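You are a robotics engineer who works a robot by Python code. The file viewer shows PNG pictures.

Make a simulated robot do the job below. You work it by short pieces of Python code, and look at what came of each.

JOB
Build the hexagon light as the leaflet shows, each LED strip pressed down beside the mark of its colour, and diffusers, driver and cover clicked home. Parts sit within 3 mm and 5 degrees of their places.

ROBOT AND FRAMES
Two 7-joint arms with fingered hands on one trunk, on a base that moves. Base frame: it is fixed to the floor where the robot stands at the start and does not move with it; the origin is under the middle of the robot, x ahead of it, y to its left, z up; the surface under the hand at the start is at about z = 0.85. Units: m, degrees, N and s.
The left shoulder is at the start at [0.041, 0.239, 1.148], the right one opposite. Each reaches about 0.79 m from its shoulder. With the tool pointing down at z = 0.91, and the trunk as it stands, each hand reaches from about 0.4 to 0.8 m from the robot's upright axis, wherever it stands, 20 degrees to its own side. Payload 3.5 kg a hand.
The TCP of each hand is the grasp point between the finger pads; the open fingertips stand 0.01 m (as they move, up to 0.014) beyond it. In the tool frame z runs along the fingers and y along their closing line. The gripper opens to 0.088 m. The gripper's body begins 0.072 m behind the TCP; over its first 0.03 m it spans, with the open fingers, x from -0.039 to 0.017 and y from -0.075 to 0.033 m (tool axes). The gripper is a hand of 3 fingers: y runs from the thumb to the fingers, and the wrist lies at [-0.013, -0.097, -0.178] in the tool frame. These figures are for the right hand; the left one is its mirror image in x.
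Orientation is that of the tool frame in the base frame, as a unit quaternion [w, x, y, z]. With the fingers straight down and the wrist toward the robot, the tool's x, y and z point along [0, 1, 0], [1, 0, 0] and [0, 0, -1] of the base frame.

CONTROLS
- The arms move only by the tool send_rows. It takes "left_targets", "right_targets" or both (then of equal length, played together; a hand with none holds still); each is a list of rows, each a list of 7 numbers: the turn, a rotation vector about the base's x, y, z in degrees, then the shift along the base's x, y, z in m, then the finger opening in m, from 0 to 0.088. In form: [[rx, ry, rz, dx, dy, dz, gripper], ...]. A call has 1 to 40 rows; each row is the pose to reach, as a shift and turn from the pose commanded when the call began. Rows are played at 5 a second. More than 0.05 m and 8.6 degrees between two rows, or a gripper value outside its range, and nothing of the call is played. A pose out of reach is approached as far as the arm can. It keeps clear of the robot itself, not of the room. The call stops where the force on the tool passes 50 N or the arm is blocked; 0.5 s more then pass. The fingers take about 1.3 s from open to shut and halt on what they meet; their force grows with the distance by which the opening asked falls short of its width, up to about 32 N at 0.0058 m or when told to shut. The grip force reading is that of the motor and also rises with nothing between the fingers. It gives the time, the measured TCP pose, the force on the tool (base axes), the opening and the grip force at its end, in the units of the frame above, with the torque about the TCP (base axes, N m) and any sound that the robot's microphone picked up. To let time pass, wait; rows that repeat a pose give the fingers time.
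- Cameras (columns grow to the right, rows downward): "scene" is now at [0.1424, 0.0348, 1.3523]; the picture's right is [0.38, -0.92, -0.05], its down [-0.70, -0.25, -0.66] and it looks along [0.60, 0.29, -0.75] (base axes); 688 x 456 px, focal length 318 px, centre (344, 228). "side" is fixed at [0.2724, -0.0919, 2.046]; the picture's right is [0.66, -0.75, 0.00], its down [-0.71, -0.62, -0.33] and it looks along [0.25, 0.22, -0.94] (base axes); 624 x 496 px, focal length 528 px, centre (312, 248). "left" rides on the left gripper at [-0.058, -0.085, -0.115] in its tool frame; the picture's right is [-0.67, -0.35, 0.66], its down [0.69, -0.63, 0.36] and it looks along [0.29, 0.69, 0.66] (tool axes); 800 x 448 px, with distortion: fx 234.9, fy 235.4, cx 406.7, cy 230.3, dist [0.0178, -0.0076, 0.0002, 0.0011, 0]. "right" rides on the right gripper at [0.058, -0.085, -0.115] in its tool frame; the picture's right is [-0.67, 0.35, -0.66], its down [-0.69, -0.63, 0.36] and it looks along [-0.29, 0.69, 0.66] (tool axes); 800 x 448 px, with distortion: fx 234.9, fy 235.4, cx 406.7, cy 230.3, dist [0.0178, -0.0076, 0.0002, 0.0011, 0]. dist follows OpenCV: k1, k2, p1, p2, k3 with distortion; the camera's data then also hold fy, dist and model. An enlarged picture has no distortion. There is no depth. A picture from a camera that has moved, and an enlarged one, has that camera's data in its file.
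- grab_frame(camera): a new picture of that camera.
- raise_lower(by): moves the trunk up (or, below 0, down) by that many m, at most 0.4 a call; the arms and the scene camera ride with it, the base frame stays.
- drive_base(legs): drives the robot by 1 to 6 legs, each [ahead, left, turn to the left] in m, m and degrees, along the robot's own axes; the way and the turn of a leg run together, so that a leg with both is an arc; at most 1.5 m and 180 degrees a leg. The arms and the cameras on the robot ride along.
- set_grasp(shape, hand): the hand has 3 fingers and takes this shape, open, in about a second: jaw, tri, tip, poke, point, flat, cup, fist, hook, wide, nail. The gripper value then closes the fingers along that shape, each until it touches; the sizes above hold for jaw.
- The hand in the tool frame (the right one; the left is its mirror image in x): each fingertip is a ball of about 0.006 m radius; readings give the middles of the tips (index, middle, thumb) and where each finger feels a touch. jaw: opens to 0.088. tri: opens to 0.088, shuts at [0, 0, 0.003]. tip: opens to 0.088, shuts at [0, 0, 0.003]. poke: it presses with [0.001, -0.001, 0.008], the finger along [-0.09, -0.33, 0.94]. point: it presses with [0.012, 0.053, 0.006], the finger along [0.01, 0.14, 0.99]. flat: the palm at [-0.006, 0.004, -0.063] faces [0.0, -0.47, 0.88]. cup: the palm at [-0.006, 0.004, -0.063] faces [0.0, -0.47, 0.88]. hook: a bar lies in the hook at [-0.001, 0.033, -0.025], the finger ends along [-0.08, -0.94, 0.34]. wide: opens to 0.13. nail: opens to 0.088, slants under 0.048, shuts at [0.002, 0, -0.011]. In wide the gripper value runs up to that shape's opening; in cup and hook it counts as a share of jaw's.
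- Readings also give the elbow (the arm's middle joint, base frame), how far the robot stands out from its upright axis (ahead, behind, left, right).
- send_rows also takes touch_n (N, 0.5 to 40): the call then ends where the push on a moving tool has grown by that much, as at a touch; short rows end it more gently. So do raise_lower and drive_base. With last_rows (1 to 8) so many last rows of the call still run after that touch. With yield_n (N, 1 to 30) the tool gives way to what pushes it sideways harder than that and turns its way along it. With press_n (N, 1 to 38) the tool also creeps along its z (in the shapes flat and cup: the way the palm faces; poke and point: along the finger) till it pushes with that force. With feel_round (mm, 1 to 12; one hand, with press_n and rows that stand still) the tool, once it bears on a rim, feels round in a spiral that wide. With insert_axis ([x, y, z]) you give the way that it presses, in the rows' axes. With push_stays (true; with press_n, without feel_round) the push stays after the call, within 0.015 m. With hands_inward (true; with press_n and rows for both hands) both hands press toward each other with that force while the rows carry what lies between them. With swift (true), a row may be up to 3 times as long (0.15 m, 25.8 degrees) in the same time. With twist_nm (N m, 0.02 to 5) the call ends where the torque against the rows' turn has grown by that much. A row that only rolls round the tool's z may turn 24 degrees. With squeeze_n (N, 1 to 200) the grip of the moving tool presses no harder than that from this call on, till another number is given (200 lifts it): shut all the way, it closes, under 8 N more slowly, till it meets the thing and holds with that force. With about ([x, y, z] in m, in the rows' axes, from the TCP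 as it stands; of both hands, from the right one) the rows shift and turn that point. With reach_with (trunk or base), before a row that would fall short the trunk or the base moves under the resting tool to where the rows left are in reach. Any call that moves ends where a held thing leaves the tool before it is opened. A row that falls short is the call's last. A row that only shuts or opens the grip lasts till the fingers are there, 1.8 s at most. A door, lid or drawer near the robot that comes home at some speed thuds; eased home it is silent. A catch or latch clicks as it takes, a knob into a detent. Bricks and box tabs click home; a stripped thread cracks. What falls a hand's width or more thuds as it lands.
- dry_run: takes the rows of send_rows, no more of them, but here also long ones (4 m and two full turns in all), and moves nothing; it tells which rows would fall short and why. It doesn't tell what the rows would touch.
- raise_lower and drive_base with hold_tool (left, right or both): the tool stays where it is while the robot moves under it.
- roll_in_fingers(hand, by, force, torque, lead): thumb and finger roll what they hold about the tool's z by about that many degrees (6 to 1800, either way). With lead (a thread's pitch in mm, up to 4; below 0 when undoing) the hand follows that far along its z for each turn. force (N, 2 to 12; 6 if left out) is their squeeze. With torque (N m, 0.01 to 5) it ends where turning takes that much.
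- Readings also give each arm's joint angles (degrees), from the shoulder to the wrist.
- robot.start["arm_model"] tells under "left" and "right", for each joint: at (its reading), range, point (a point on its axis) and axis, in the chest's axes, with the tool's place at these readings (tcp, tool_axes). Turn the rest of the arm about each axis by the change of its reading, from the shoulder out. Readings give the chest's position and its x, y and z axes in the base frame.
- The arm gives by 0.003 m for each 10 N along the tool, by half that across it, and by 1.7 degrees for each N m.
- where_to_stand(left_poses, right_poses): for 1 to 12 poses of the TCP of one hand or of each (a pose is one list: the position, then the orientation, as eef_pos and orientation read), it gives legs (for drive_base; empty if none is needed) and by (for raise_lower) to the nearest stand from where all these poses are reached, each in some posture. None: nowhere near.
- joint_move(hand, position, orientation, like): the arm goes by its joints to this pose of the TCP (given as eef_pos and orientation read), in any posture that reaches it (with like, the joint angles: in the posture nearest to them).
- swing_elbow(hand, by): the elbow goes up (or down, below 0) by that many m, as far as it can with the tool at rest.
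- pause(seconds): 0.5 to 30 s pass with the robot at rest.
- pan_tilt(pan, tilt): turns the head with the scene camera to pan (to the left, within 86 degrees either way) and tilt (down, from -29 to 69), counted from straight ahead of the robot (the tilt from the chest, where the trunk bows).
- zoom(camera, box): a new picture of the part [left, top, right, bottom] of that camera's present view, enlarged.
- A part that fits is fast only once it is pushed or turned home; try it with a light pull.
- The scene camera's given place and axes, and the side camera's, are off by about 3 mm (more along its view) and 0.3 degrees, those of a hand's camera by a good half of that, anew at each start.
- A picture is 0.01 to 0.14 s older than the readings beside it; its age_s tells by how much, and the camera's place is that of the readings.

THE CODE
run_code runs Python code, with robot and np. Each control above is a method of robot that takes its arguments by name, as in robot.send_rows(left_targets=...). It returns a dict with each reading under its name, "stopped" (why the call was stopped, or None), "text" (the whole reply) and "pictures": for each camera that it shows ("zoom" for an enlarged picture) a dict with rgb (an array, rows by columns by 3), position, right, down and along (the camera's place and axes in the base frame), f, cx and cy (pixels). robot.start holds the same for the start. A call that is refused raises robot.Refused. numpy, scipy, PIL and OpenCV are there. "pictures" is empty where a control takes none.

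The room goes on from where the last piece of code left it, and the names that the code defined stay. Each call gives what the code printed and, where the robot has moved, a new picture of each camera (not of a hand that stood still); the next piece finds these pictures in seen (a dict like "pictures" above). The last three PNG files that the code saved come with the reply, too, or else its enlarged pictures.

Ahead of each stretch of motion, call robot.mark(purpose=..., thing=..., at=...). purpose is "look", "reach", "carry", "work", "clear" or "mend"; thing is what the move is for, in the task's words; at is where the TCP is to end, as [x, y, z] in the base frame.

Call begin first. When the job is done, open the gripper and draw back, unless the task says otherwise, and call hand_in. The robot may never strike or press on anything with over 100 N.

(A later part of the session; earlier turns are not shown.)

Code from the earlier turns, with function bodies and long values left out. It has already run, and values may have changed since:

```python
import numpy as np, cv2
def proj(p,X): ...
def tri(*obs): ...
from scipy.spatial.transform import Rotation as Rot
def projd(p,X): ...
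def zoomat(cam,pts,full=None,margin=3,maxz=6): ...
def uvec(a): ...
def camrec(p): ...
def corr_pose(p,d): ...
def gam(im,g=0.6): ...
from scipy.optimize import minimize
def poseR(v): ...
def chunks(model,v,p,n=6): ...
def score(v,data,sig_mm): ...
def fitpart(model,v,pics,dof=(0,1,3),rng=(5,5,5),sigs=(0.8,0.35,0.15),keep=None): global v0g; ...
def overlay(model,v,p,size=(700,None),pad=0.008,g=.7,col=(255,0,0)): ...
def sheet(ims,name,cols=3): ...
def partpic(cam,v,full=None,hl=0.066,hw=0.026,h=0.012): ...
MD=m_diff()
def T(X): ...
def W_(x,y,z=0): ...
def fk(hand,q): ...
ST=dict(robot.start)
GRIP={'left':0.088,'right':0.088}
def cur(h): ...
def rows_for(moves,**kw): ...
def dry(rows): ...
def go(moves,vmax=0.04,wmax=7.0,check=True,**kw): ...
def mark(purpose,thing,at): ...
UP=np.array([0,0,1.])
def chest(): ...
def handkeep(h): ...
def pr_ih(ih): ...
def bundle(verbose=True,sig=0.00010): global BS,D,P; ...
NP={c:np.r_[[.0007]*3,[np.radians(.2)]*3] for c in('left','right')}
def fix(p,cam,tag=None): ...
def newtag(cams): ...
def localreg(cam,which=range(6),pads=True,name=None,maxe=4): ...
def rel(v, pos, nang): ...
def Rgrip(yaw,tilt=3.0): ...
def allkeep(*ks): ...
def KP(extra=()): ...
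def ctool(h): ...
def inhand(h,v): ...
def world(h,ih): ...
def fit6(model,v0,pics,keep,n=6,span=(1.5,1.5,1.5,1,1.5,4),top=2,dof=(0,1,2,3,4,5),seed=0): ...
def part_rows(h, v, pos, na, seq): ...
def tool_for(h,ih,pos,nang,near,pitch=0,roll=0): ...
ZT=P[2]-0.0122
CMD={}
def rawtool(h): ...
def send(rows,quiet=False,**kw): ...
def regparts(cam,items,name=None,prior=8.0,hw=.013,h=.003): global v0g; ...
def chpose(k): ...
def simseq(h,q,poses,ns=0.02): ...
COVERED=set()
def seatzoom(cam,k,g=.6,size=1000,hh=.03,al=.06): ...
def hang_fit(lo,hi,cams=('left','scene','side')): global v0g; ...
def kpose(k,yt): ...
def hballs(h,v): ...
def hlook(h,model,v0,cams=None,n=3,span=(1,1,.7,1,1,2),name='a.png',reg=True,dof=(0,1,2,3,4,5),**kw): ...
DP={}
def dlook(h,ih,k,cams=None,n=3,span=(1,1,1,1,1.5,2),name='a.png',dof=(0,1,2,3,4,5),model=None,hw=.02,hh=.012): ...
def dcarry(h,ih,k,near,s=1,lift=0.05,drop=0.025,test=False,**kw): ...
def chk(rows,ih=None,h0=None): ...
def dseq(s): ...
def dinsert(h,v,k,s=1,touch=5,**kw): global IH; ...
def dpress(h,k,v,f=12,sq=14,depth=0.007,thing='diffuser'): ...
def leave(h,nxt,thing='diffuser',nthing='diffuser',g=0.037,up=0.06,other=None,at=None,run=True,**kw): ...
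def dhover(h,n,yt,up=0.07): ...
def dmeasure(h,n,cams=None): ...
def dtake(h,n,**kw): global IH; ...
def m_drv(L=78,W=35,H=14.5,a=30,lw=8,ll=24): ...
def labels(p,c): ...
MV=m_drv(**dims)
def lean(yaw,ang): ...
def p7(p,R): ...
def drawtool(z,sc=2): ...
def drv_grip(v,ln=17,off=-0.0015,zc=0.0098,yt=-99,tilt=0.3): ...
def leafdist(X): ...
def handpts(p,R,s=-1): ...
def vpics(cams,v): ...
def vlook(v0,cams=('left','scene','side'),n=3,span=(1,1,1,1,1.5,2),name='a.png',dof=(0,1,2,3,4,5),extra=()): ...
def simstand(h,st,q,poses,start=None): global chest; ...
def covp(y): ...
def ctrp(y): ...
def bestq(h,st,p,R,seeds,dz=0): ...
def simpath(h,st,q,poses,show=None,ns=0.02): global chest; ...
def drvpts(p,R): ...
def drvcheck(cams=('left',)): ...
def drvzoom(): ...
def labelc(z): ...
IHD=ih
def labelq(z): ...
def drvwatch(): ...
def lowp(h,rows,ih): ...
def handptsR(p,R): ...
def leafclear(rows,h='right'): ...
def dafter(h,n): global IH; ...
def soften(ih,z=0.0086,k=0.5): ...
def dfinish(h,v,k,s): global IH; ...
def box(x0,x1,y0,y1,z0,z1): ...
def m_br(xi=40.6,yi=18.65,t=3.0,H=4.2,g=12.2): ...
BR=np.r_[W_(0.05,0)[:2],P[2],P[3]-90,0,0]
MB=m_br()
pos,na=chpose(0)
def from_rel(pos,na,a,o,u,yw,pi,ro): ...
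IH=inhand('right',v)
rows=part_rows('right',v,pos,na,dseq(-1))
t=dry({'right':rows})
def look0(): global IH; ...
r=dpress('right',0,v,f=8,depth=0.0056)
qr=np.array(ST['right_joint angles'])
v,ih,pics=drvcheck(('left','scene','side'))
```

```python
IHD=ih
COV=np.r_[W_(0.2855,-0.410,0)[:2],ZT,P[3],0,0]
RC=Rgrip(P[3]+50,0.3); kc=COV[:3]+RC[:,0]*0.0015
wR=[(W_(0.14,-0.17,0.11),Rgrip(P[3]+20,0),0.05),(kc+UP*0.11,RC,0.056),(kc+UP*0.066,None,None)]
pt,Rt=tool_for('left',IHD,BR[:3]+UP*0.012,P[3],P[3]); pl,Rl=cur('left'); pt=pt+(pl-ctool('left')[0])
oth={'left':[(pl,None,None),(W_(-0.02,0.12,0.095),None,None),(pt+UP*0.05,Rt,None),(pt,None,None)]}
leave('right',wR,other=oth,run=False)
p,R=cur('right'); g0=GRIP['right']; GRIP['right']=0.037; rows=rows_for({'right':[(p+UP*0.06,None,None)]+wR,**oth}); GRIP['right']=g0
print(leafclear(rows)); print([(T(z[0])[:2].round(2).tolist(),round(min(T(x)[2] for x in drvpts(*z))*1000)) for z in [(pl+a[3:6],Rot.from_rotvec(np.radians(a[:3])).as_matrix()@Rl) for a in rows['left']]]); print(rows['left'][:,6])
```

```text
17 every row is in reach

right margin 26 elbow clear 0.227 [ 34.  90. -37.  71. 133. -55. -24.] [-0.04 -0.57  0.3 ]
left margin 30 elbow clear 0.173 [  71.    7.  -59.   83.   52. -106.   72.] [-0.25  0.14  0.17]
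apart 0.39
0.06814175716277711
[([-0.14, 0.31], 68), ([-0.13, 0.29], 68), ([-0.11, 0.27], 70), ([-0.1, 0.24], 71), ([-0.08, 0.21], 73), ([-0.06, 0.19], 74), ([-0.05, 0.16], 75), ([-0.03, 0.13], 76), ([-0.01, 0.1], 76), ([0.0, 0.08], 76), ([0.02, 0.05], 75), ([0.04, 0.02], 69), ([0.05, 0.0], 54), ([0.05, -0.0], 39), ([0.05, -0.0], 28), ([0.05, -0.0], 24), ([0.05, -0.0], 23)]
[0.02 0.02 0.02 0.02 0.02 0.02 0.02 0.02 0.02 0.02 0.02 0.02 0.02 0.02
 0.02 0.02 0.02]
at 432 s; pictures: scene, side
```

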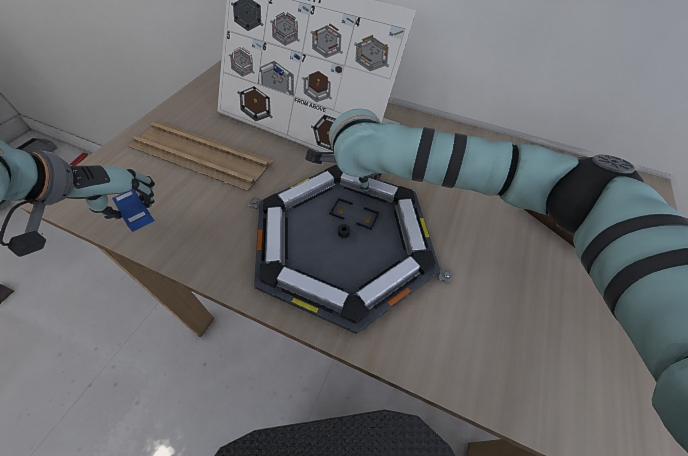

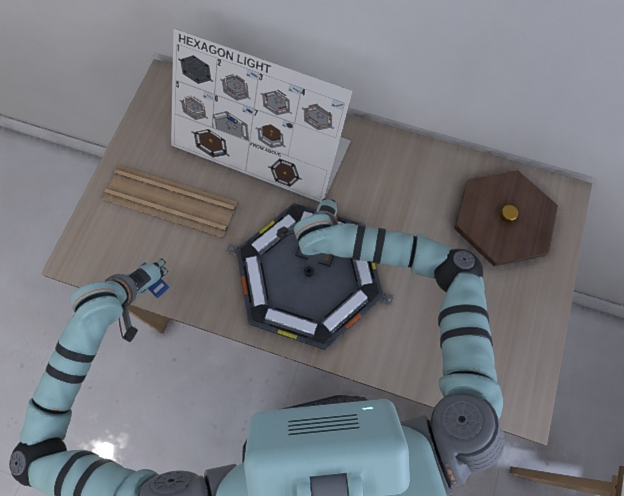

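```python
h='right'; p,R=cur(h); off=0.5*(rawtool(h)[0]+p)-CMD[h][0]; off=np.array([0,0,max(0,off[2])])
mark('clear','diffuser',p+UP*0.002); r=send({h:np.array([np.r_[0,0,0,off,0.037],np.r_[0,0,0,off+UP*0.002,0.037]])},quiet=True); print(ST['right_width'],ST['right_finger_force'],r.get('right_touch'))
assert ST['right_finger_force']<2.5
p,R=cur(h); mark('carry','driver',pt-UP*0.012)
r=go({'right':[(p+UP*0.06,None,None)]+wR,**oth})
posB,naB=BR[:3],P[3]
def drvlook(n=3,name='a.png',cams=('left','scene','side'),span=(1,1,1,1,1.5,1.5)):
    global IHD
    localreg('scene',pads=False); nm=localreg('left',pads=False)
    if nm<4: regparts('left',[(MD,np.r_[chpose(j)[0]+UP*0.0076,chpose(j)[1]-90,0,0]) for j in (0,5,4)],hw=.02,h=.012)
    v0=world('left',IHD); pics=vpics(cams,v0); v,sc=fit6(MV,v0,pics,KP(),n=n,span=span); IHD=inhand('left',v)
    print(round(sc,3),'rel',rel(v,posB,naB),pr_ih(IHD),'balls',hballs('left',v))
    sheet([overlay(MV,v,p,(620,),pad=.015) for p in pics],name,3); return v,pics
v,pics=drvlook()
```

```text
0.0261 0.0 None
  [right] cam-cmd [-0.   1.1 -0.4] eef-cmd [ 0.8 -0.  -1.1] rot [ 0.14 -0.21 -0.01]
  [left] cam-cmd [-0.3 -0.4 -0.8] eef-cmd [ 0.8 -0.8 -0.8] rot [ 0.05  0.21 -0.21]
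right: t=437.1 p=[ 0.9588 -0.1171  0.9176] yaw=72.6 tilt=[ 0.3 -0.2] F=[-0.1, 0.9, 1.3] w=0.0542 f=0.0 q=[32, 91, -35, 73, 132, -54, -23] elbT=[-0.04 -0.57  0.3 ]
left: t=437.1 p=[0.5894 0.1658 0.8894] yaw=23.0 tilt=[19.1  7.8] F=[0.1, 0.8, -0.1] w=0.0302 f=10.3 q=[70, 6, -57, 84, 51, -108, 71] elbT=[-0.26  0.14  0.16]
  stopped:  {'left_touch': [[-0.0066, 0.0167, 0.0028], [0.0083, 0.0184, 0.0037], [0.0003, -0.0177, 0.0029]]}
scene reg [('m', 3), ('m', 4), ('m', 5)] raw err [ 0.91 -0.56] rms 0.04
left reg [('m', 5)] raw err [-0.34  1.16] rms 0.01
regparts [ 1.16 -0.35  1.12 -0.78 -0.42 -0.52] 0.358 tool shift [ 0.2  0.3 -1.4] vs eef [-0.9  0.7 -1.4] vs cmd [-0.1 -0.1 -2.2]
0.301 rel [-0.7   2.79  6.13 -0.35  2.26  0.11] in hand: [-1.97  0.84 19.12] mm, turn [  0.36 -22.78   0.67] balls [[-10.1, -20.1, 13.0], [4.4, -21.0, 19.1], [-5.0, 22.8, 15.4]]
at 437 s; pictures: scene, right, left, side, a.png
```

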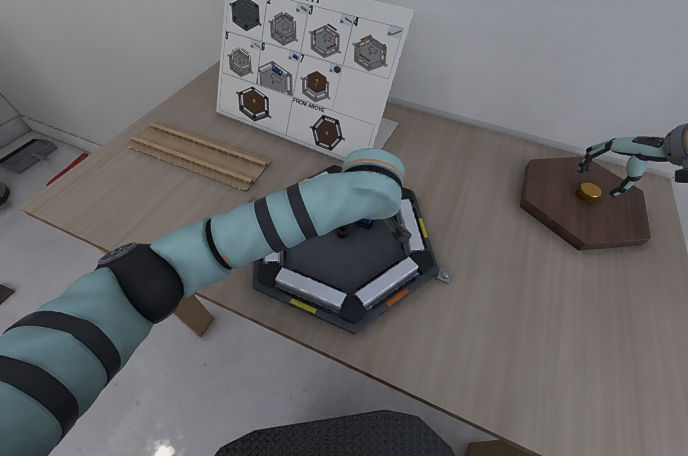

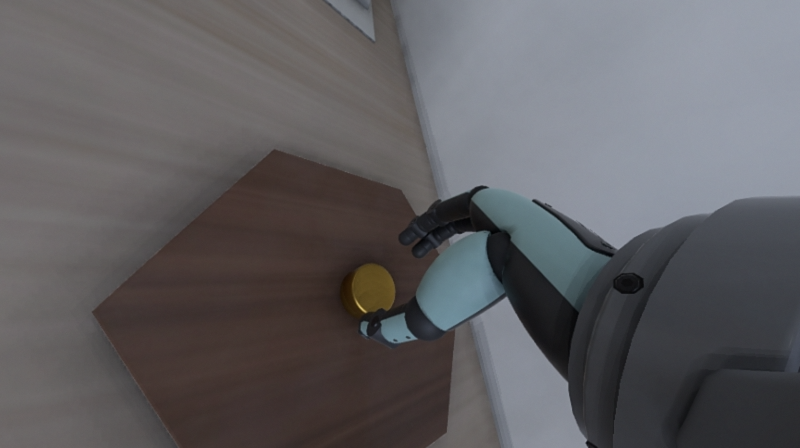

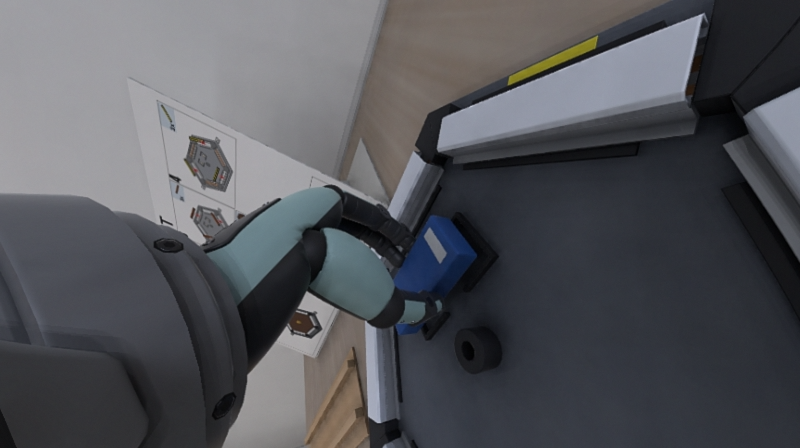

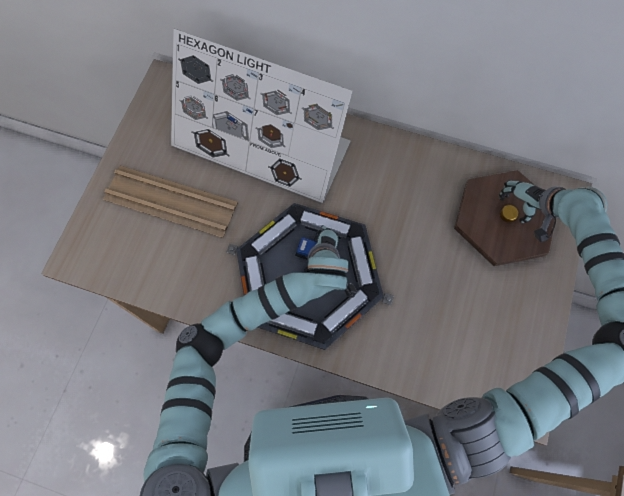

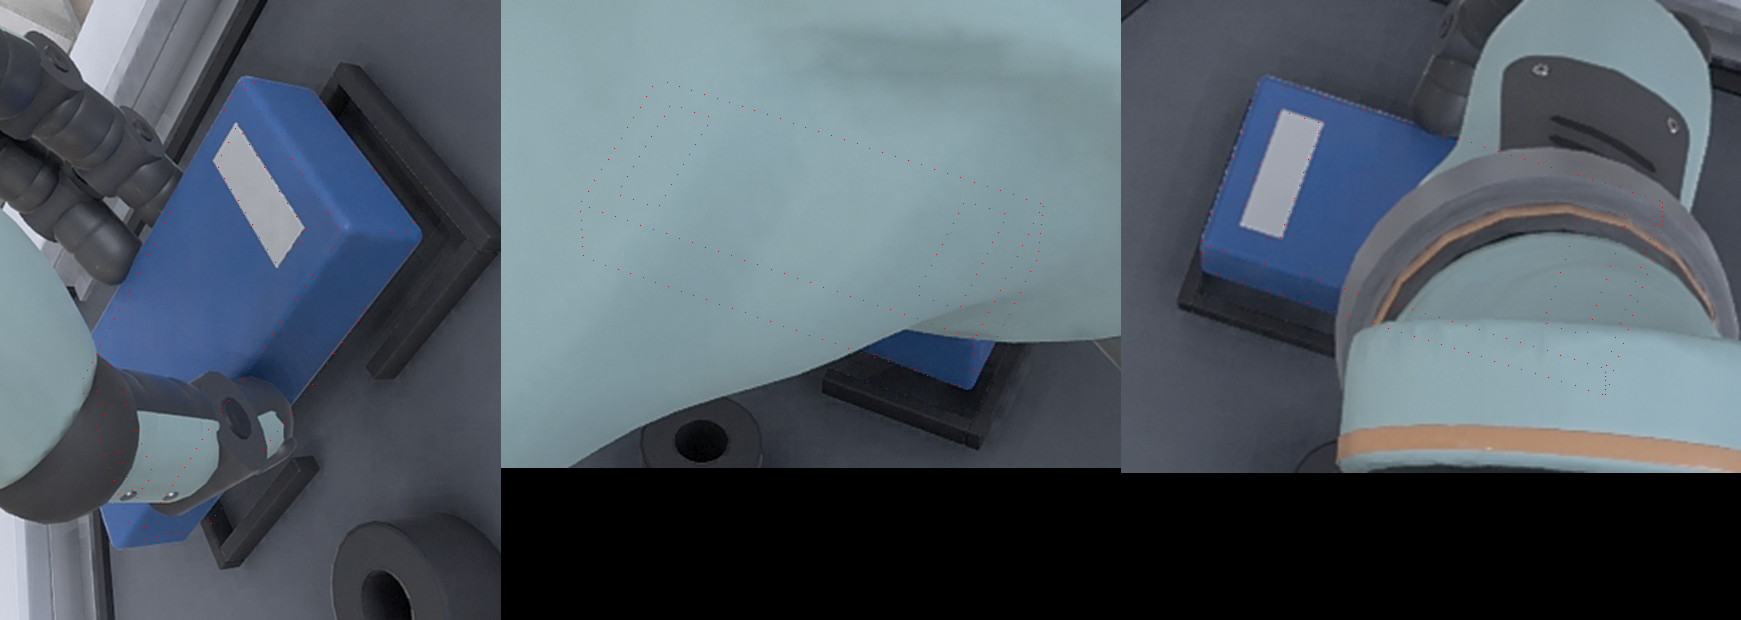

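```python
IHD=ih; drvwatch()
KP0=KP
def armkeep(h):
    t,Rc=chest(); pts=[Rc@x+t for x in fk(h,np.array(ST[h+'_joint angles']))[2]]; p0,R0=cur(h); s=1 if h=='right' else -1
    segs=[(pts[3],pts[5],0.052),(pts[5],p0+R0@[-0.013*s,-0.06,-0.125],0.05),(p0+R0@[0.058*s,-0.085,-0.115],p0+R0@[0.02*s,-0.085,-0.135],0.02)]
    C=[(a+(b-a)*u_,r) for a,b,r in segs for u_ in np.linspace(0,1,10)]; cs=np.array([c for c,r in C]); rs=np.array([r for c,r in C])
    def keep(p,X,loc):
        if p.get('cam')==h: return True
        for x in (X[0],X[-1]):
            d=p['position']-x; L=np.linalg.norm(d); d/=L; tt=np.clip((cs-x)@d,0,L)
            if (np.linalg.norm(cs-x-tt[:,None]*d,axis=1)<rs).any(): return False
        return True
    return keep
def KPA(extra=()): return allkeep(KP0(extra),armkeep('left'),armkeep('right'))
def drvbox(v): return (v[:3],poseR(v),np.array([-.04,-.018,0]),np.array([.04,.018,.016]))
def drvlook(name='a.png'):
    global KP,IHD
    v0=world('left',IHD)
    for it in range(2):
        KP=lambda extra=(),b=drvbox(v0): KPA([b])
        try: regparts('left',[(MB,BR)]+[(MD,np.r_[chpose(j)[0]+UP*0.0076,chpose(j)[1]-90,0,0]) for j in (5,)],hw=.026,h=.012)
        finally: KP=KP0
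        v0=world('left',IHD)
    print('by hand pose',rel(v0,posB,naB))
    pics=vpics(('left','side'),v0); out=[]
    for sub,dof in (([0],(0,2,3,4,5)),([1],(0,1,3)),([0,1],(0,1,2,3,4,5))):
        v,sc=fit6(MV,v0,[pics[i] for i in sub],KPA(),n=3,span=(.7,.7,.7,.5,.7,.7),dof=dof); out.append(v)
        print(sub,round(sc,3),'rel',rel(v,posB,naB),pr_ih(inhand('left',v)))
    pb=partpic('left',BR,hl=.05,hw=.026,h=.006)
    sheet([overlay(MV,v,p,(620,),pad=.015) for p in pics]+[overlay(MB,BR,pb,(620,))],name,3); return v,v0
v,v0=drvlook()
```

```text
driver label [-0.11  0.22] 6882 t 437.1
regparts [ 0.1   0.02  0.26 -1.16 -0.27  0.09] 0.344 tool shift [-0.6  0.5 -0.1] vs eef [-1.7  0.8 -0.1] vs cmd [-0.9  0.1 -0.9]
regparts [ 0.24  0.12  0.26 -1.   -0.5  -0.1 ] 0.344 tool shift [-0.6  0.5 -0.1] vs eef [-1.7  0.8 -0.1] vs cmd [-0.9  0.1 -0.9]
by hand pose [-0.03  0.5  11.02  0.01 -0.22 -0.2 ]
[0] 0.384 rel [ 0.75  0.49 11.07 -1.76  0.7   0.42] in hand: [-2.46 -0.75 14.99] mm, turn [ -0.25 -21.32   2.  ]
[1] 0.453 rel [-0.55  0.55 11.02 -0.49 -0.22 -0.2 ] in hand: [-1.26 -0.69 15.5 ] mm, turn [  0.57 -20.39   0.86]
[0, 1] 0.389 rel [-0.53  1.61  9.24 -0.71  0.92  0.77] in hand: [-1.92  0.35 17.17] mm, turn [ -0.41 -21.55   0.9 ]
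at 437 s; pictures: a.png
```

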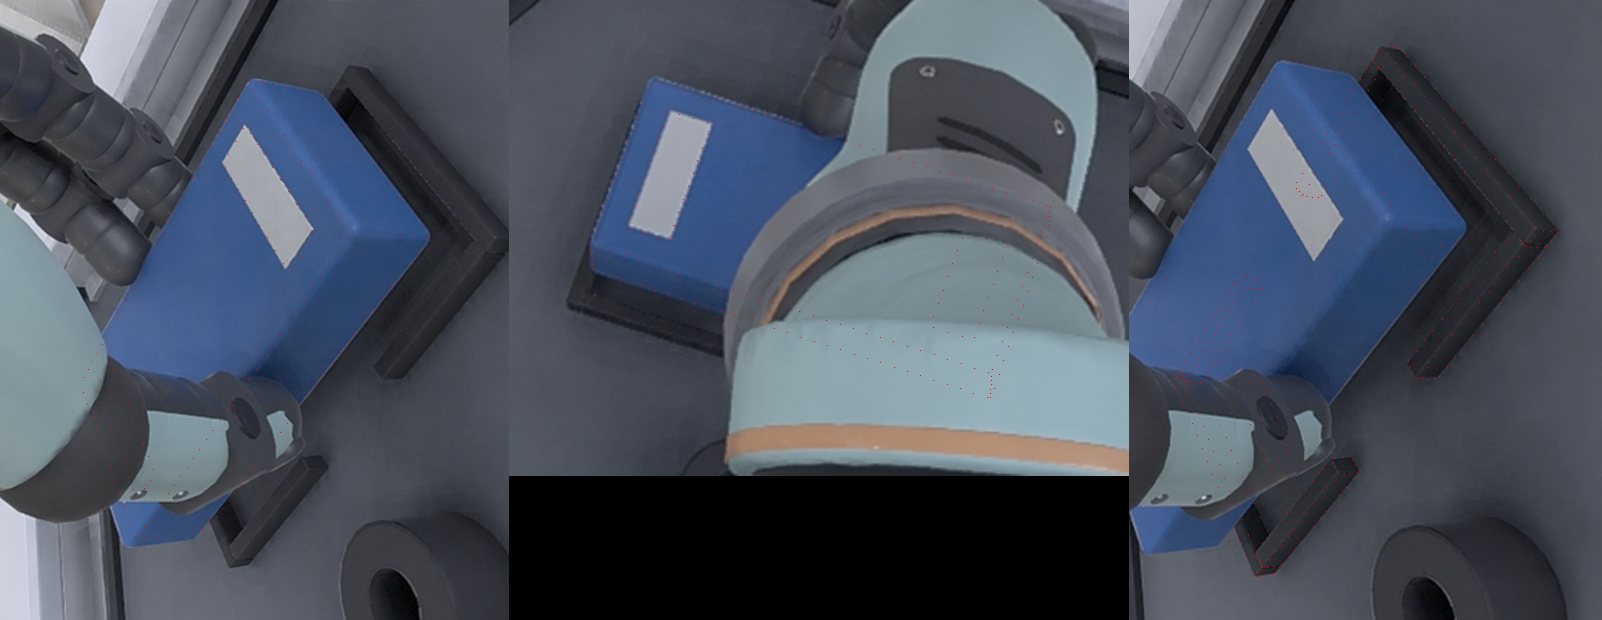

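```python
v=from_rel(posB,naB,0.0,0.65,10.8,-0.6,0.3,0.2); IHD=inhand('left',v)
rows=part_rows('left',v,posB,naB,[(0,0,7.5,0,0,0,None,2),(0,0,4.0,0,0,0,None,2),(0,0,-1.0,0,0,0,None,3)])
mark('carry','driver',pt-UP*0.012); r=send({'left':rows},touch_n=3.5); print('HEARD',r.get('heard')); drvwatch(); v,v0=drvlook()
```

```text
[left] cam-cmd [-0.5 -1.5 -0.6] eef-cmd [ 0.2 -2.2  0.6] rot [-0.21  0.02 -0.29]
left: t=439.2 p=[0.5883 0.1641 0.8793] yaw=23.5 tilt=[19.   7.9] F=[1.2, 0.4, -1.6] w=0.0306 f=10.3 q=[69, 6, -58, 83, 50, -107, 72] elbT=[-0.26  0.14  0.15]
  stopped: stopped in row 7 (left hand): the force on the tool changed by as much as was asked; the commanded pose now li {'left_touch': [[-0.0062, 0.0181, 0.0024], [0.0088, 0.0183, 0.0044], [0.0003, -0.018, 0.0027]], 'heard': 'snap'}
HEARD snap
driver label [-0.66  0.41] 6855 t 439.2
regparts [-0.56 -0.83  0.43 -1.67 -1.12  2.11] 0.361 tool shift [0.1 1.1 1.1] vs eef [-0.6  1.7 -0. ] vs cmd [-0.4 -0.5  0.6]
regparts [-0.07  0.46  0.97 -0.05 -0.37 -0.99] 0.329 tool shift [ 0.1  1.  -0.4] vs eef [-0.7  1.7 -1.5] vs cmd [-0.5 -0.5 -1. ]
by hand pose [ 0.83  0.17 -0.71 -0.17  0.55  0.25]
[0] 0.308 rel [-2.17  0.14 -2.56  6.6  -1.13 -8.25] in hand: [ 0.32 -0.6  18.29] mm, turn [  9.83 -19.57  -4.34]
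[1] 0.479 rel [-0.33  0.76 -0.71 -0.37  0.55  0.25] in hand: [-0.78  0.01 15.92] mm, turn [  0.13 -20.92   1.1 ]
[0, 1] 0.357 rel [-0.54  0.87 -0.72 -0.37 -0.49  1.34] in hand: [-0.59  0.13 16.  ] mm, turn [ -0.97 -19.89   0.92]
at 439 s; pictures: scene, left, side, a.png
```

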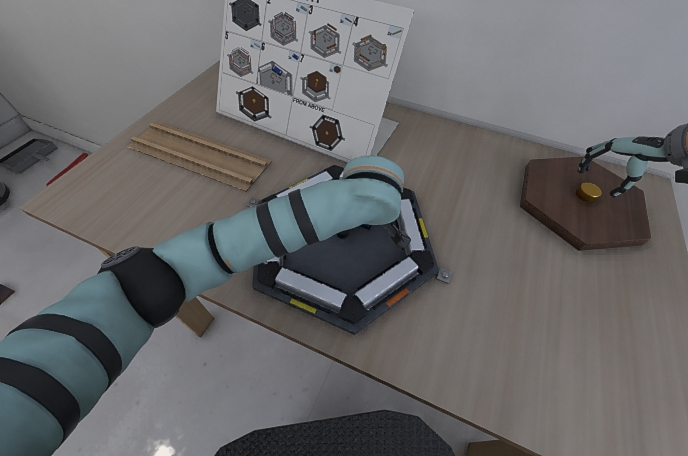

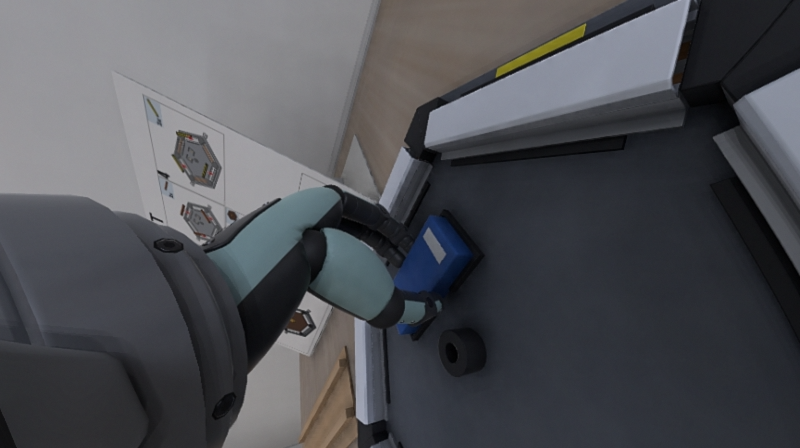

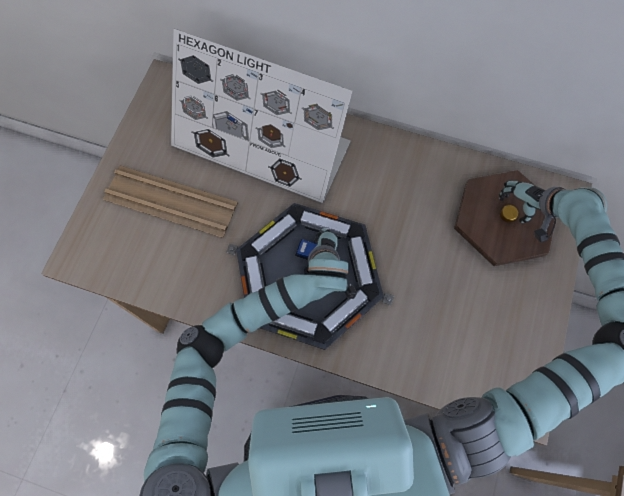

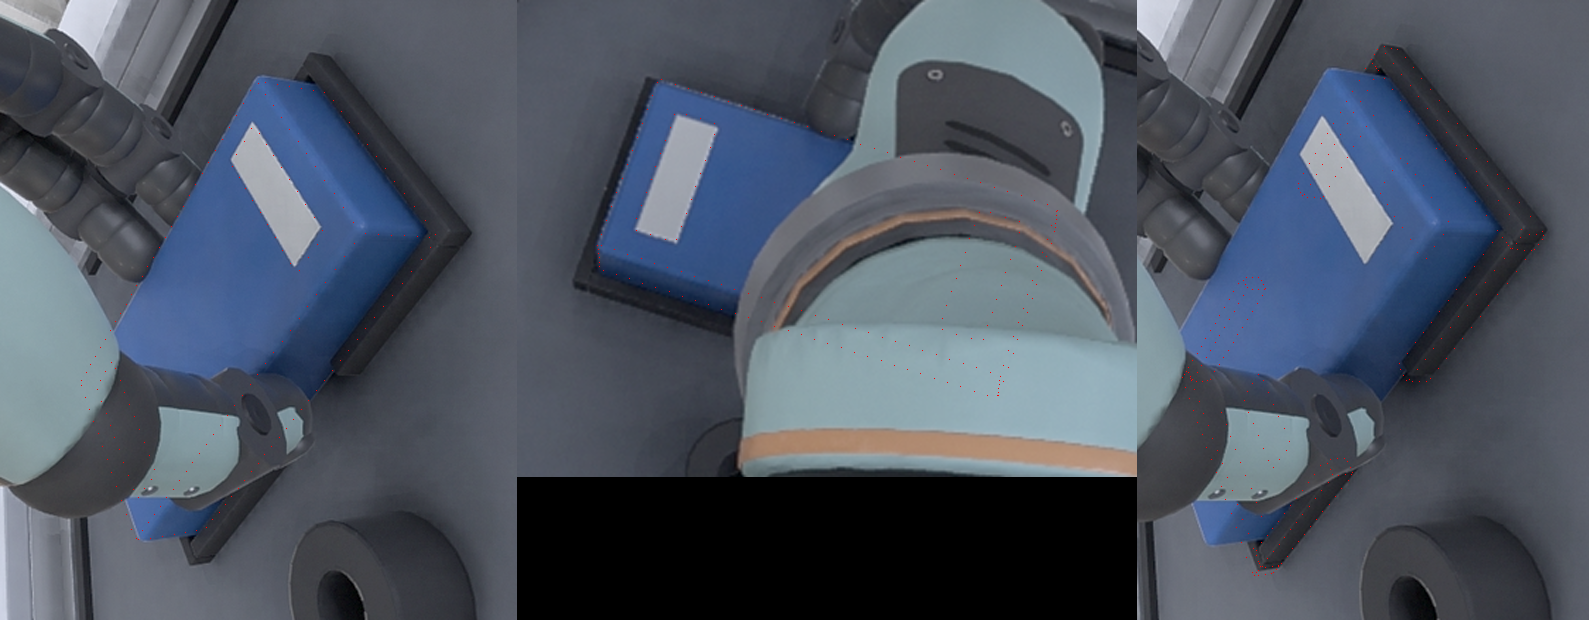

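```python
def ngon(R,z0,z1,n,ph=0):
    V=[np.array([R*np.cos(ph+2*np.pi*i/n),R*np.sin(ph+2*np.pi*i/n)])/1000 for i in range(n)]; hs=[(np.array([0,0,1.]),z1/1000),(np.array([0,0,-1.]),-z0/1000)]; E=[]
    for i in range(n):
        a,b=V[i],V[(i+1)%n]; nn=np.r_[a+b,0]; nn/=np.linalg.norm(nn); hs.append((nn,nn[:2]@a))
        E+=[(np.r_[a,z1/1000],np.r_[b,z1/1000]),(np.r_[a,z0/1000],np.r_[b,z0/1000]),(np.r_[a,z0/1000],np.r_[a,z1/1000])]
    return hs,E
def m_cov(R=128.5,H=23,rk=19,hk=22,bottom=True):
    a=ngon(R,0,H,6); k=ngon(rk,H,H+hk,24)
    E=[(p+[1e-5,0,0]*np.ones(3)*0,q+np.array([2e-6,0,0])) for p,q in a[1] if bottom or (p[2]>0 and q[2]>0)]
    return dict(solids=[a[0],k[0]],edges=E)
def cpics(cams,v,corners=True):
    # one enlarged picture per corner and camera
    out=[]; Rv=poseR(v)
    for c in cams:
        full=robot.grab_frame(camera=c)['pictures'][c]; H_,W__=full['rgb'].shape[:2]
        for i in range(6):
            x=v[:3]+Rv@[0.112*np.cos(i*np.pi/3),0.112*np.sin(i*np.pi/3),0.012]
            q=projd(full,x)[0]
            if (x-full['position'])@full['along']<0.03 or not(15<q[0]<W__-15 and 15<q[1]<H_-15): continue
            pts=np.array([x+[a,b,cc] for a in(-.035,.035) for b in(-.035,.035) for cc in(-.012,.012)])
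            raw=zoomat(c,pts,full); p=fix(raw,c); p['raw']=camrec(raw); p['cam']=c; out.append(p)
    return out
def inpic(p,X,loc):
    q=proj(p,X); H_,W__=p['rgb'].shape[:2]
    return q[:,0].min()>4 and q[:,1].min()>4 and q[:,0].max()<W__-4 and q[:,1].max()<H_-4 and ((X-p['position'])@p['along']).min()>0.02
```

```text
at 439 s; pictures: none, as the robot has not moved
```

```python
import time
localreg('scene',pads=False); newtag(['right'])
CP=cpics(('scene','side'),COV); CPR=cpics(('right',),COV); print(len(CP),len(CPR))
kp=allkeep(inpic,handkeep('right'),armkeep('right'))
t0=time.time()
vC,sc=fitpart(m_cov(),COV,CP,dof=(0,1,3),rng=None,sigs=(1.2,.6,.3),keep=kp); print(sc,T(vC[:3])*1000,vC[3]-P[3],time.time()-t0)
def covdims(v,pics,R,H):
    global v0g
    v0g=v.copy(); out={}
    def f(x,s):
        m=m_cov(R+x[3],H+x[4]); w=v.copy(); w[:2]+=x[:2]/1000; w[3]+=x[2]*0.5
        S=0
        for p,ch0,W,idx in base:
            ch=ch0.copy(); sc_=(R+x[3])/R; ch[...,:2]*=sc_; ch[...,2]*=(H+x[4])/H; S+=score(w,[(p,ch,W)],s)
        return -S
    base=[]
    for p in pics:
        ch,W=chunks(m_cov(R,H),v,p); m=np.array([kp(p,c@poseR(v).T+v[:3],c) for c in ch])
        if m.any(): base.append((p,ch[m],W[m],None))
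    x=np.zeros(5)
    for s in (.6,.3,.2): r=minimize(f,x,args=(s,),method='Nelder-Mead',options=dict(initial_simplex=x+np.vstack([np.zeros(5),np.eye(5)*s]),xatol=.02,fatol=.01)); x=r.x
    w=v.copy(); w[:2]+=x[:2]/1000; w[3]+=x[2]*.5; return w,R+x[3],H+x[4]
vC,Rc_,Hc_=covdims(vC,CP,128.5,23); print(T(vC[:3])*1000,vC[3]-P[3],Rc_,Rc_*np.cos(np.pi/6),Hc_,time.time()-t0)
MCV=m_cov(Rc_,Hc_)
pts=np.array([vC[:3]+[a,b,c] for a in(-.13,.13) for b in(-.13,.13) for c in(0,.05)])
big=[fix(zoomat(c,pts),c) for c in('scene','side','right')]
sheet([overlay(MCV,vC,p,(700,)) for p in big],'a.png',3)
kn=np.array([vC[:3]+[a,b,c] for a in(-.024,.024) for b in(-.024,.024) for c in(0.02,.05)])
KN=[fix(zoomat(c,kn),c) for c in('scene','side','right')]
sheet([gam(p['rgb'],.7) for p in KN],'b.png',3)
```

```text
scene reg [('m', 1), ('m', 3), ('m', 4), ('m', 5)] raw err [ 0.79 -0.56] rms 0.04
12 5
0.3276556434410527 [ 284.6 -409.9    0. ] 0.00733451520201811 9.027114152908325
[ 285.4 -410.3    0. ] -0.07081748719051717 128.97201602434018 111.6930422543723 22.398767700904422 12.952994108200073
at 439 s; pictures: none, as the robot has not moved
```

View /workdir/runs/start0/a.png

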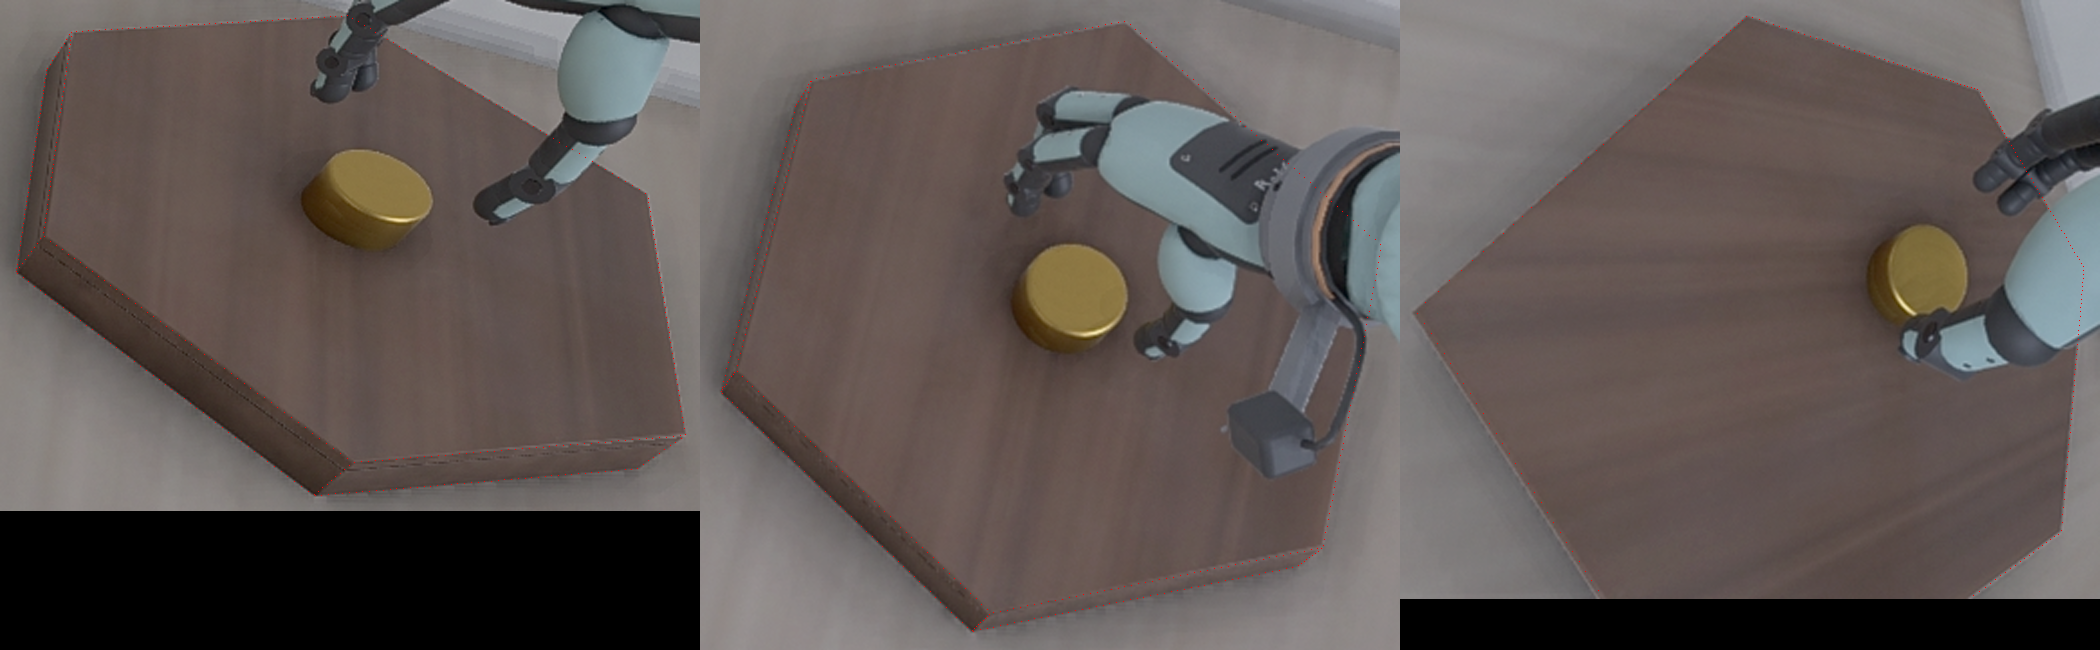

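View /workdir/runs/start0/b.png

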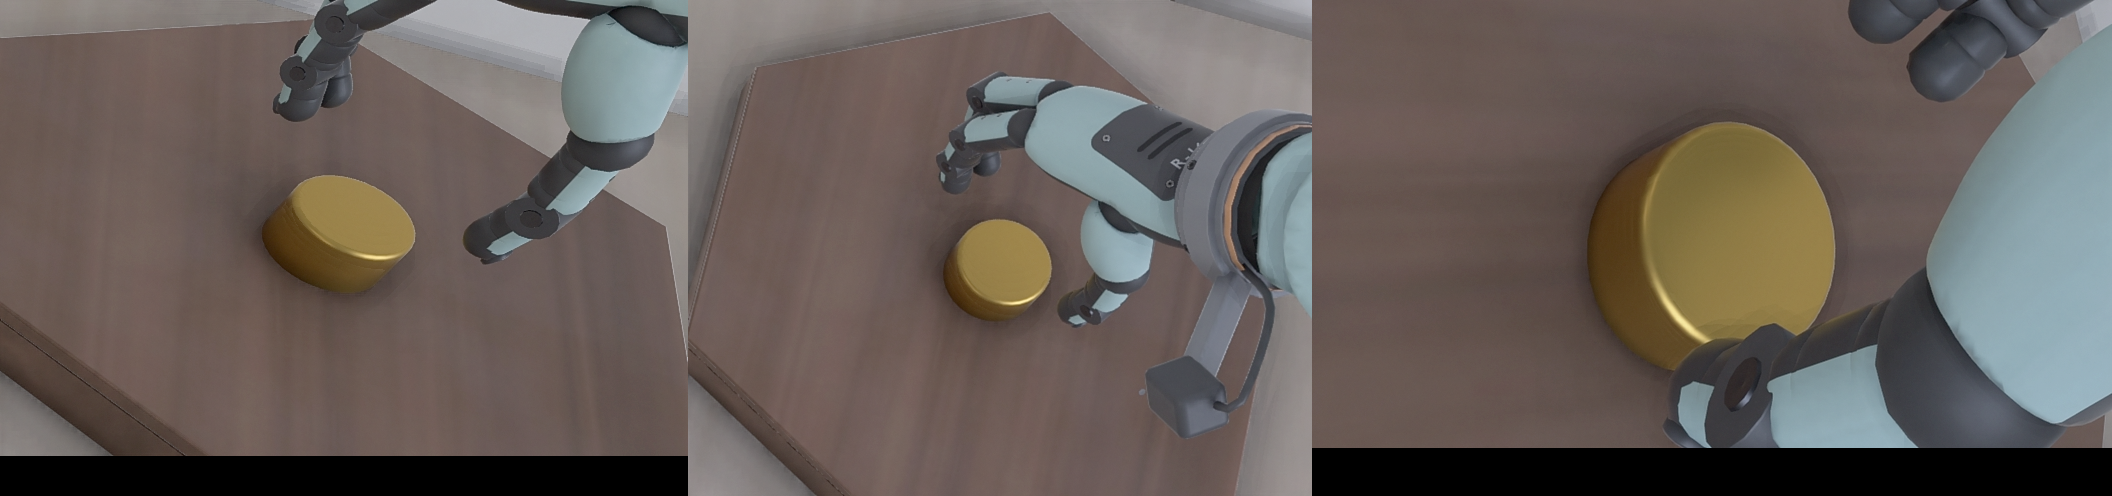

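```python
X,e=tri((KN[0],352,216),(KN[1],315,262),(KN[2],426,238)); print('knob top',T(X)*1000,np.array(e)*1000)
COV=vC.copy()
def regcover(v,cam='right',pics=None,model=None,prior=8.0):
    global v0g
    tag=newtag([cam]); pics=cpics((cam,),v); data=[]; model=model or MCV; kp=allkeep(inpic,handkeep(cam))
    for p in pics:
        ch,W=chunks(model,v,p); m=np.array([kp(p,c@poseR(v).T+v[:3],c) for c in ch])
        if m.any(): data.append((p,ch[m],W[m]))
    v0g=v
    def f(x,s):
        d=x*np.r_[[.001]*3,[.004]*3]; t,R=corr_pose(data[0][0]['raw'],D[cam]+d); S=0
        for p,ch,W in data:
            t,R=corr_pose(p['raw'],D[cam]+d); p['position']=t; p['right'],p['down'],p['along']=R.T
        return -score(v,data,s)+0.3*np.sum((d/NP[cam])**2)/prior*2
    x=np.zeros(6)
    for s in(1.2,.5,.25,.15): r=minimize(f,x,args=(s,),method='Nelder-Mead',options=dict(initial_simplex=x+np.vstack([np.zeros(6),np.eye(6)*s]),xatol=.02,fatol=.01)); x=r.x
    BS[cam,tag]=x*np.r_[[.001]*3,[.004]*3]; print('regcover',x.round(2),round(-r.fun/sum(d[2].sum() for d in data),3),'vs eef',((ctool(cam)[0]-cur(cam)[0])*1000).round(1),'vs cmd',((ctool(cam)[0]-CMD[cam][0])*1000).round(1))
regcover(COV)
gpC=COV[:3]+RC[:,0]*0.001+UP*(Hc_/1000+0.0095+0.003)
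pr,Rr=cur('right'); d=gpC-ctool('right')[0]; print(d*1000)
pl,Rl=cur('left')
parkL=W_(-0.10,0.30,0.12); RparkL=Rgrip(P[3]-25,0)
mvL=[(pl+UP*0.08,None,None),(W_(-0.03,0.16,0.13),RparkL,None),(parkL,None,None)]
g0=GRIP['left']; GRIP['left']=0.046; rows=rows_for({'left':mvL,'right':[(pr+np.r_[d[:2],0]*1.0+UP*d[2]*0.3,None,None),(pr+d,None,None)]}); GRIP['left']=g0; chk(rows)
```

```text
knob top [ 285.2 -410.1   39.2] [0.8064 0.4094 1.0567]
regcover [ 0.09 -0.35  0.3  -0.13  0.35 -0.12] 0.448 vs eef [-0.5  1.6  0.7] vs cmd [ 0.2  1.2 -0.6]
[  2.1776  -1.133  -32.1332]
15 every row is in reach

left margin 29 elbow clear 0.166 [  49.   51.  -16.   92.  110. -100.    6.] [-0.44  0.31  0.18]
right margin 33 elbow clear 0.273 [ 29.  86. -32.  71. 128. -53. -25.] [-0.04 -0.57  0.27]
apart 0.47
at 439 s; pictures: scene, side, 5078_zoom.png, 5079_zoom.png, 5080_zoom.png
```

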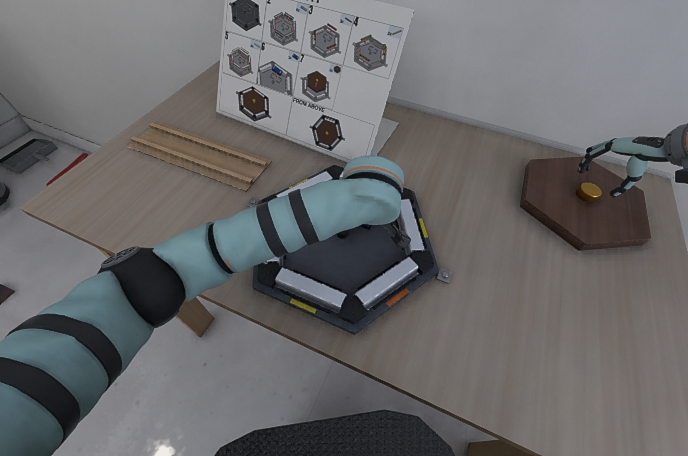

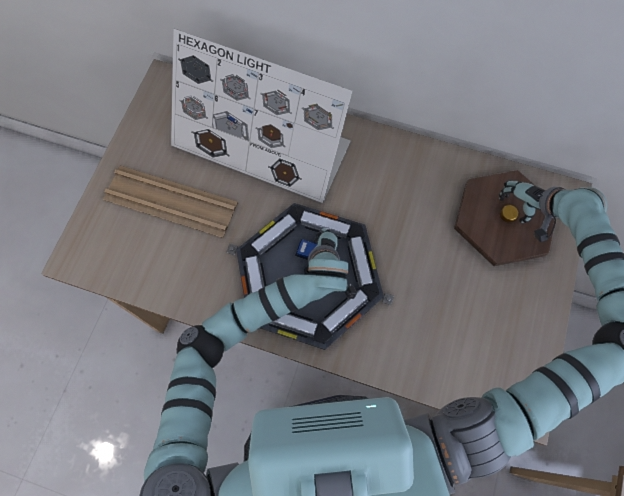

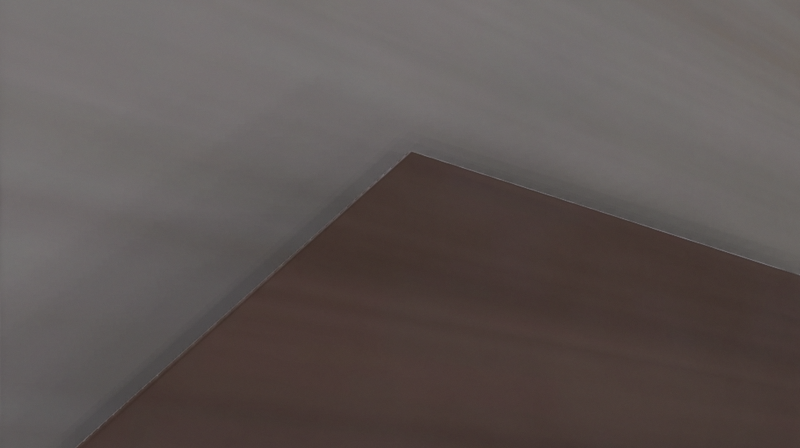

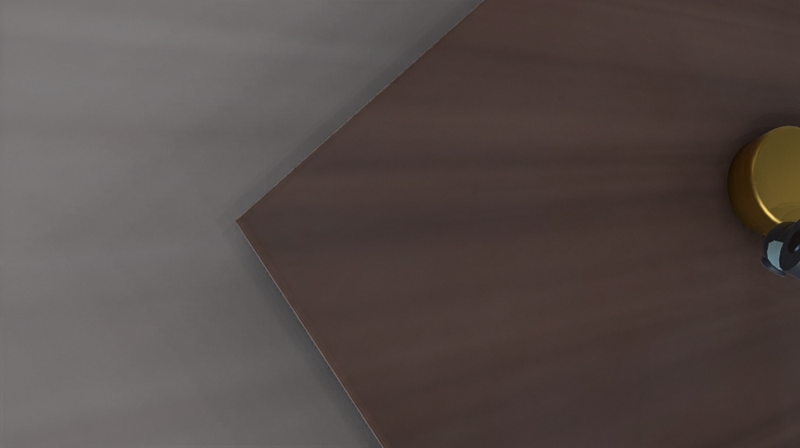

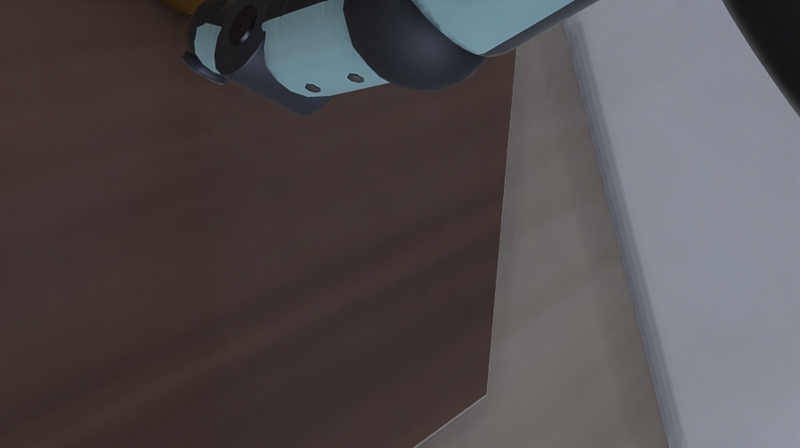

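```python
MCV=m_cov(Rc_,Hc_,hk=17)
gpC=COV[:3]+RC[:,0]*0.001+UP*(Hc_/1000+0.0082+0.003); d=gpC-ctool('right')[0]
pl,Rl=cur('left'); mark('clear','driver',pl+UP*0.001)
r=send({'left':np.array([np.r_[0,0,0,0,0,0,0.042]])},quiet=True); print(ST['left_width'],ST['left_finger_force'],r.get('left_touch'),ST['left_wrist_force'])
assert ST['left_finger_force']<2.5
pl,Rl=cur('left'); pr,Rr=cur('right')
parkL=W_(-0.06,0.27,0.095); RparkL=Rgrip(P[3]-65,0)
mv={'left':[(pl+UP*0.08,None,None),(W_(-0.02,0.16,0.11),Rgrip(P[3]-40,0),None),(parkL,RparkL,None)],'right':[(pr+np.r_[d[:2],0]+UP*d[2]*0.3,None,None),(pr+d,None,None)]}
rows=rows_for(mv); ok=chk(rows)
if ok:
    mark('reach','cover',gpC); r=send(rows)
    regcover(COV); print('to go',((gpC-ctool('right')[0])*1000).round(1),hballs('right',COV))
    localreg('scene',pads=False); localreg('left',pads=False)
    v0=np.r_[BR[:3],BR[3],0,0]; pics=vpics(('left','scene','side'),v0)
    mtop=dict(solids=MV['solids'],edges=[e for e in MV['edges'] if e[0][2]>0.01 and e[1][2]>0.01])
    vv,sc=fit6(mtop,v0,pics,KP(),n=2,span=(.5,.5,.5,.3,.3,.3)); print('driver',round(sc,3),rel(vv,posB,naB))
    sheet([overlay(mtop,vv,p,(600,),pad=.015) for p in pics],'a.png',3)
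```

```text
0.0414 0.0 None [-0.4, 0.0, -0.8]
16 every row is in reach

left margin 29 elbow clear 0.166 [  64.   41.  -27.   66.  131. -116.  -30.] [-0.36  0.29  0.21]
right margin 33 elbow clear 0.272 [ 29.  86. -32.  71. 128. -53. -25.] [-0.04 -0.57  0.27]
apart 0.47
  [left] cam-cmd [-0.4  1.1  1. ] eef-cmd [0.3 1.5 0.4] rot [-0.01 -0.15 -0.17]
  [right] cam-cmd [ 1.   1.2 -0.9] eef-cmd [ 2.1  0.9 -1. ] rot [ 0.04 -0.21  0.08]
left: t=444.2 p=[0.3791 0.3786 0.9464] yaw=-42.1 tilt=[-0.  -0.3] F=[-0.9, 0.8, 0.2] w=0.0418 f=0.0 q=[64, 41, -26, 66, 130, -117, -29] elbT=[-0.36  0.29  0.21]
right: t=444.2 p=[ 0.9622 -0.1173  0.8842] yaw=72.6 tilt=[ 0.3 -0.2] F=[0.7, -0.4, -0.2] w=0.0542 f=0.1 q=[31, 87, -35, 70, 131, -52, -27] elbT=[-0.04 -0.57  0.28]
regcover [-0.43 -1.03 -0.88 -0.17  0.45  0.2 ] 0.457 vs eef [-2.1  0.5  1. ] vs cmd [-0.   1.4 -0.1]
to go [ 0.2 -0.2 -0.5] [[17.1, 30.3, 31.4], [28.9, 20.5, 31.7], [-22.2, -24.5, 32.2]]
scene reg [('m', 0), ('m', 1), ('m', 2), ('m', 3), ('m', 4), ('m', 5)] raw err [ 0.81 -0.52] rms 0.06
left reg [('m', 2), ('m', 3)] raw err [ 0.84 -0.59] rms 0.05
driver 0.409 [-0.28 -0.2   0.46  0.23 -0.41 -0.04]
at 444 s; pictures: scene, right, left, side, a.png
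```

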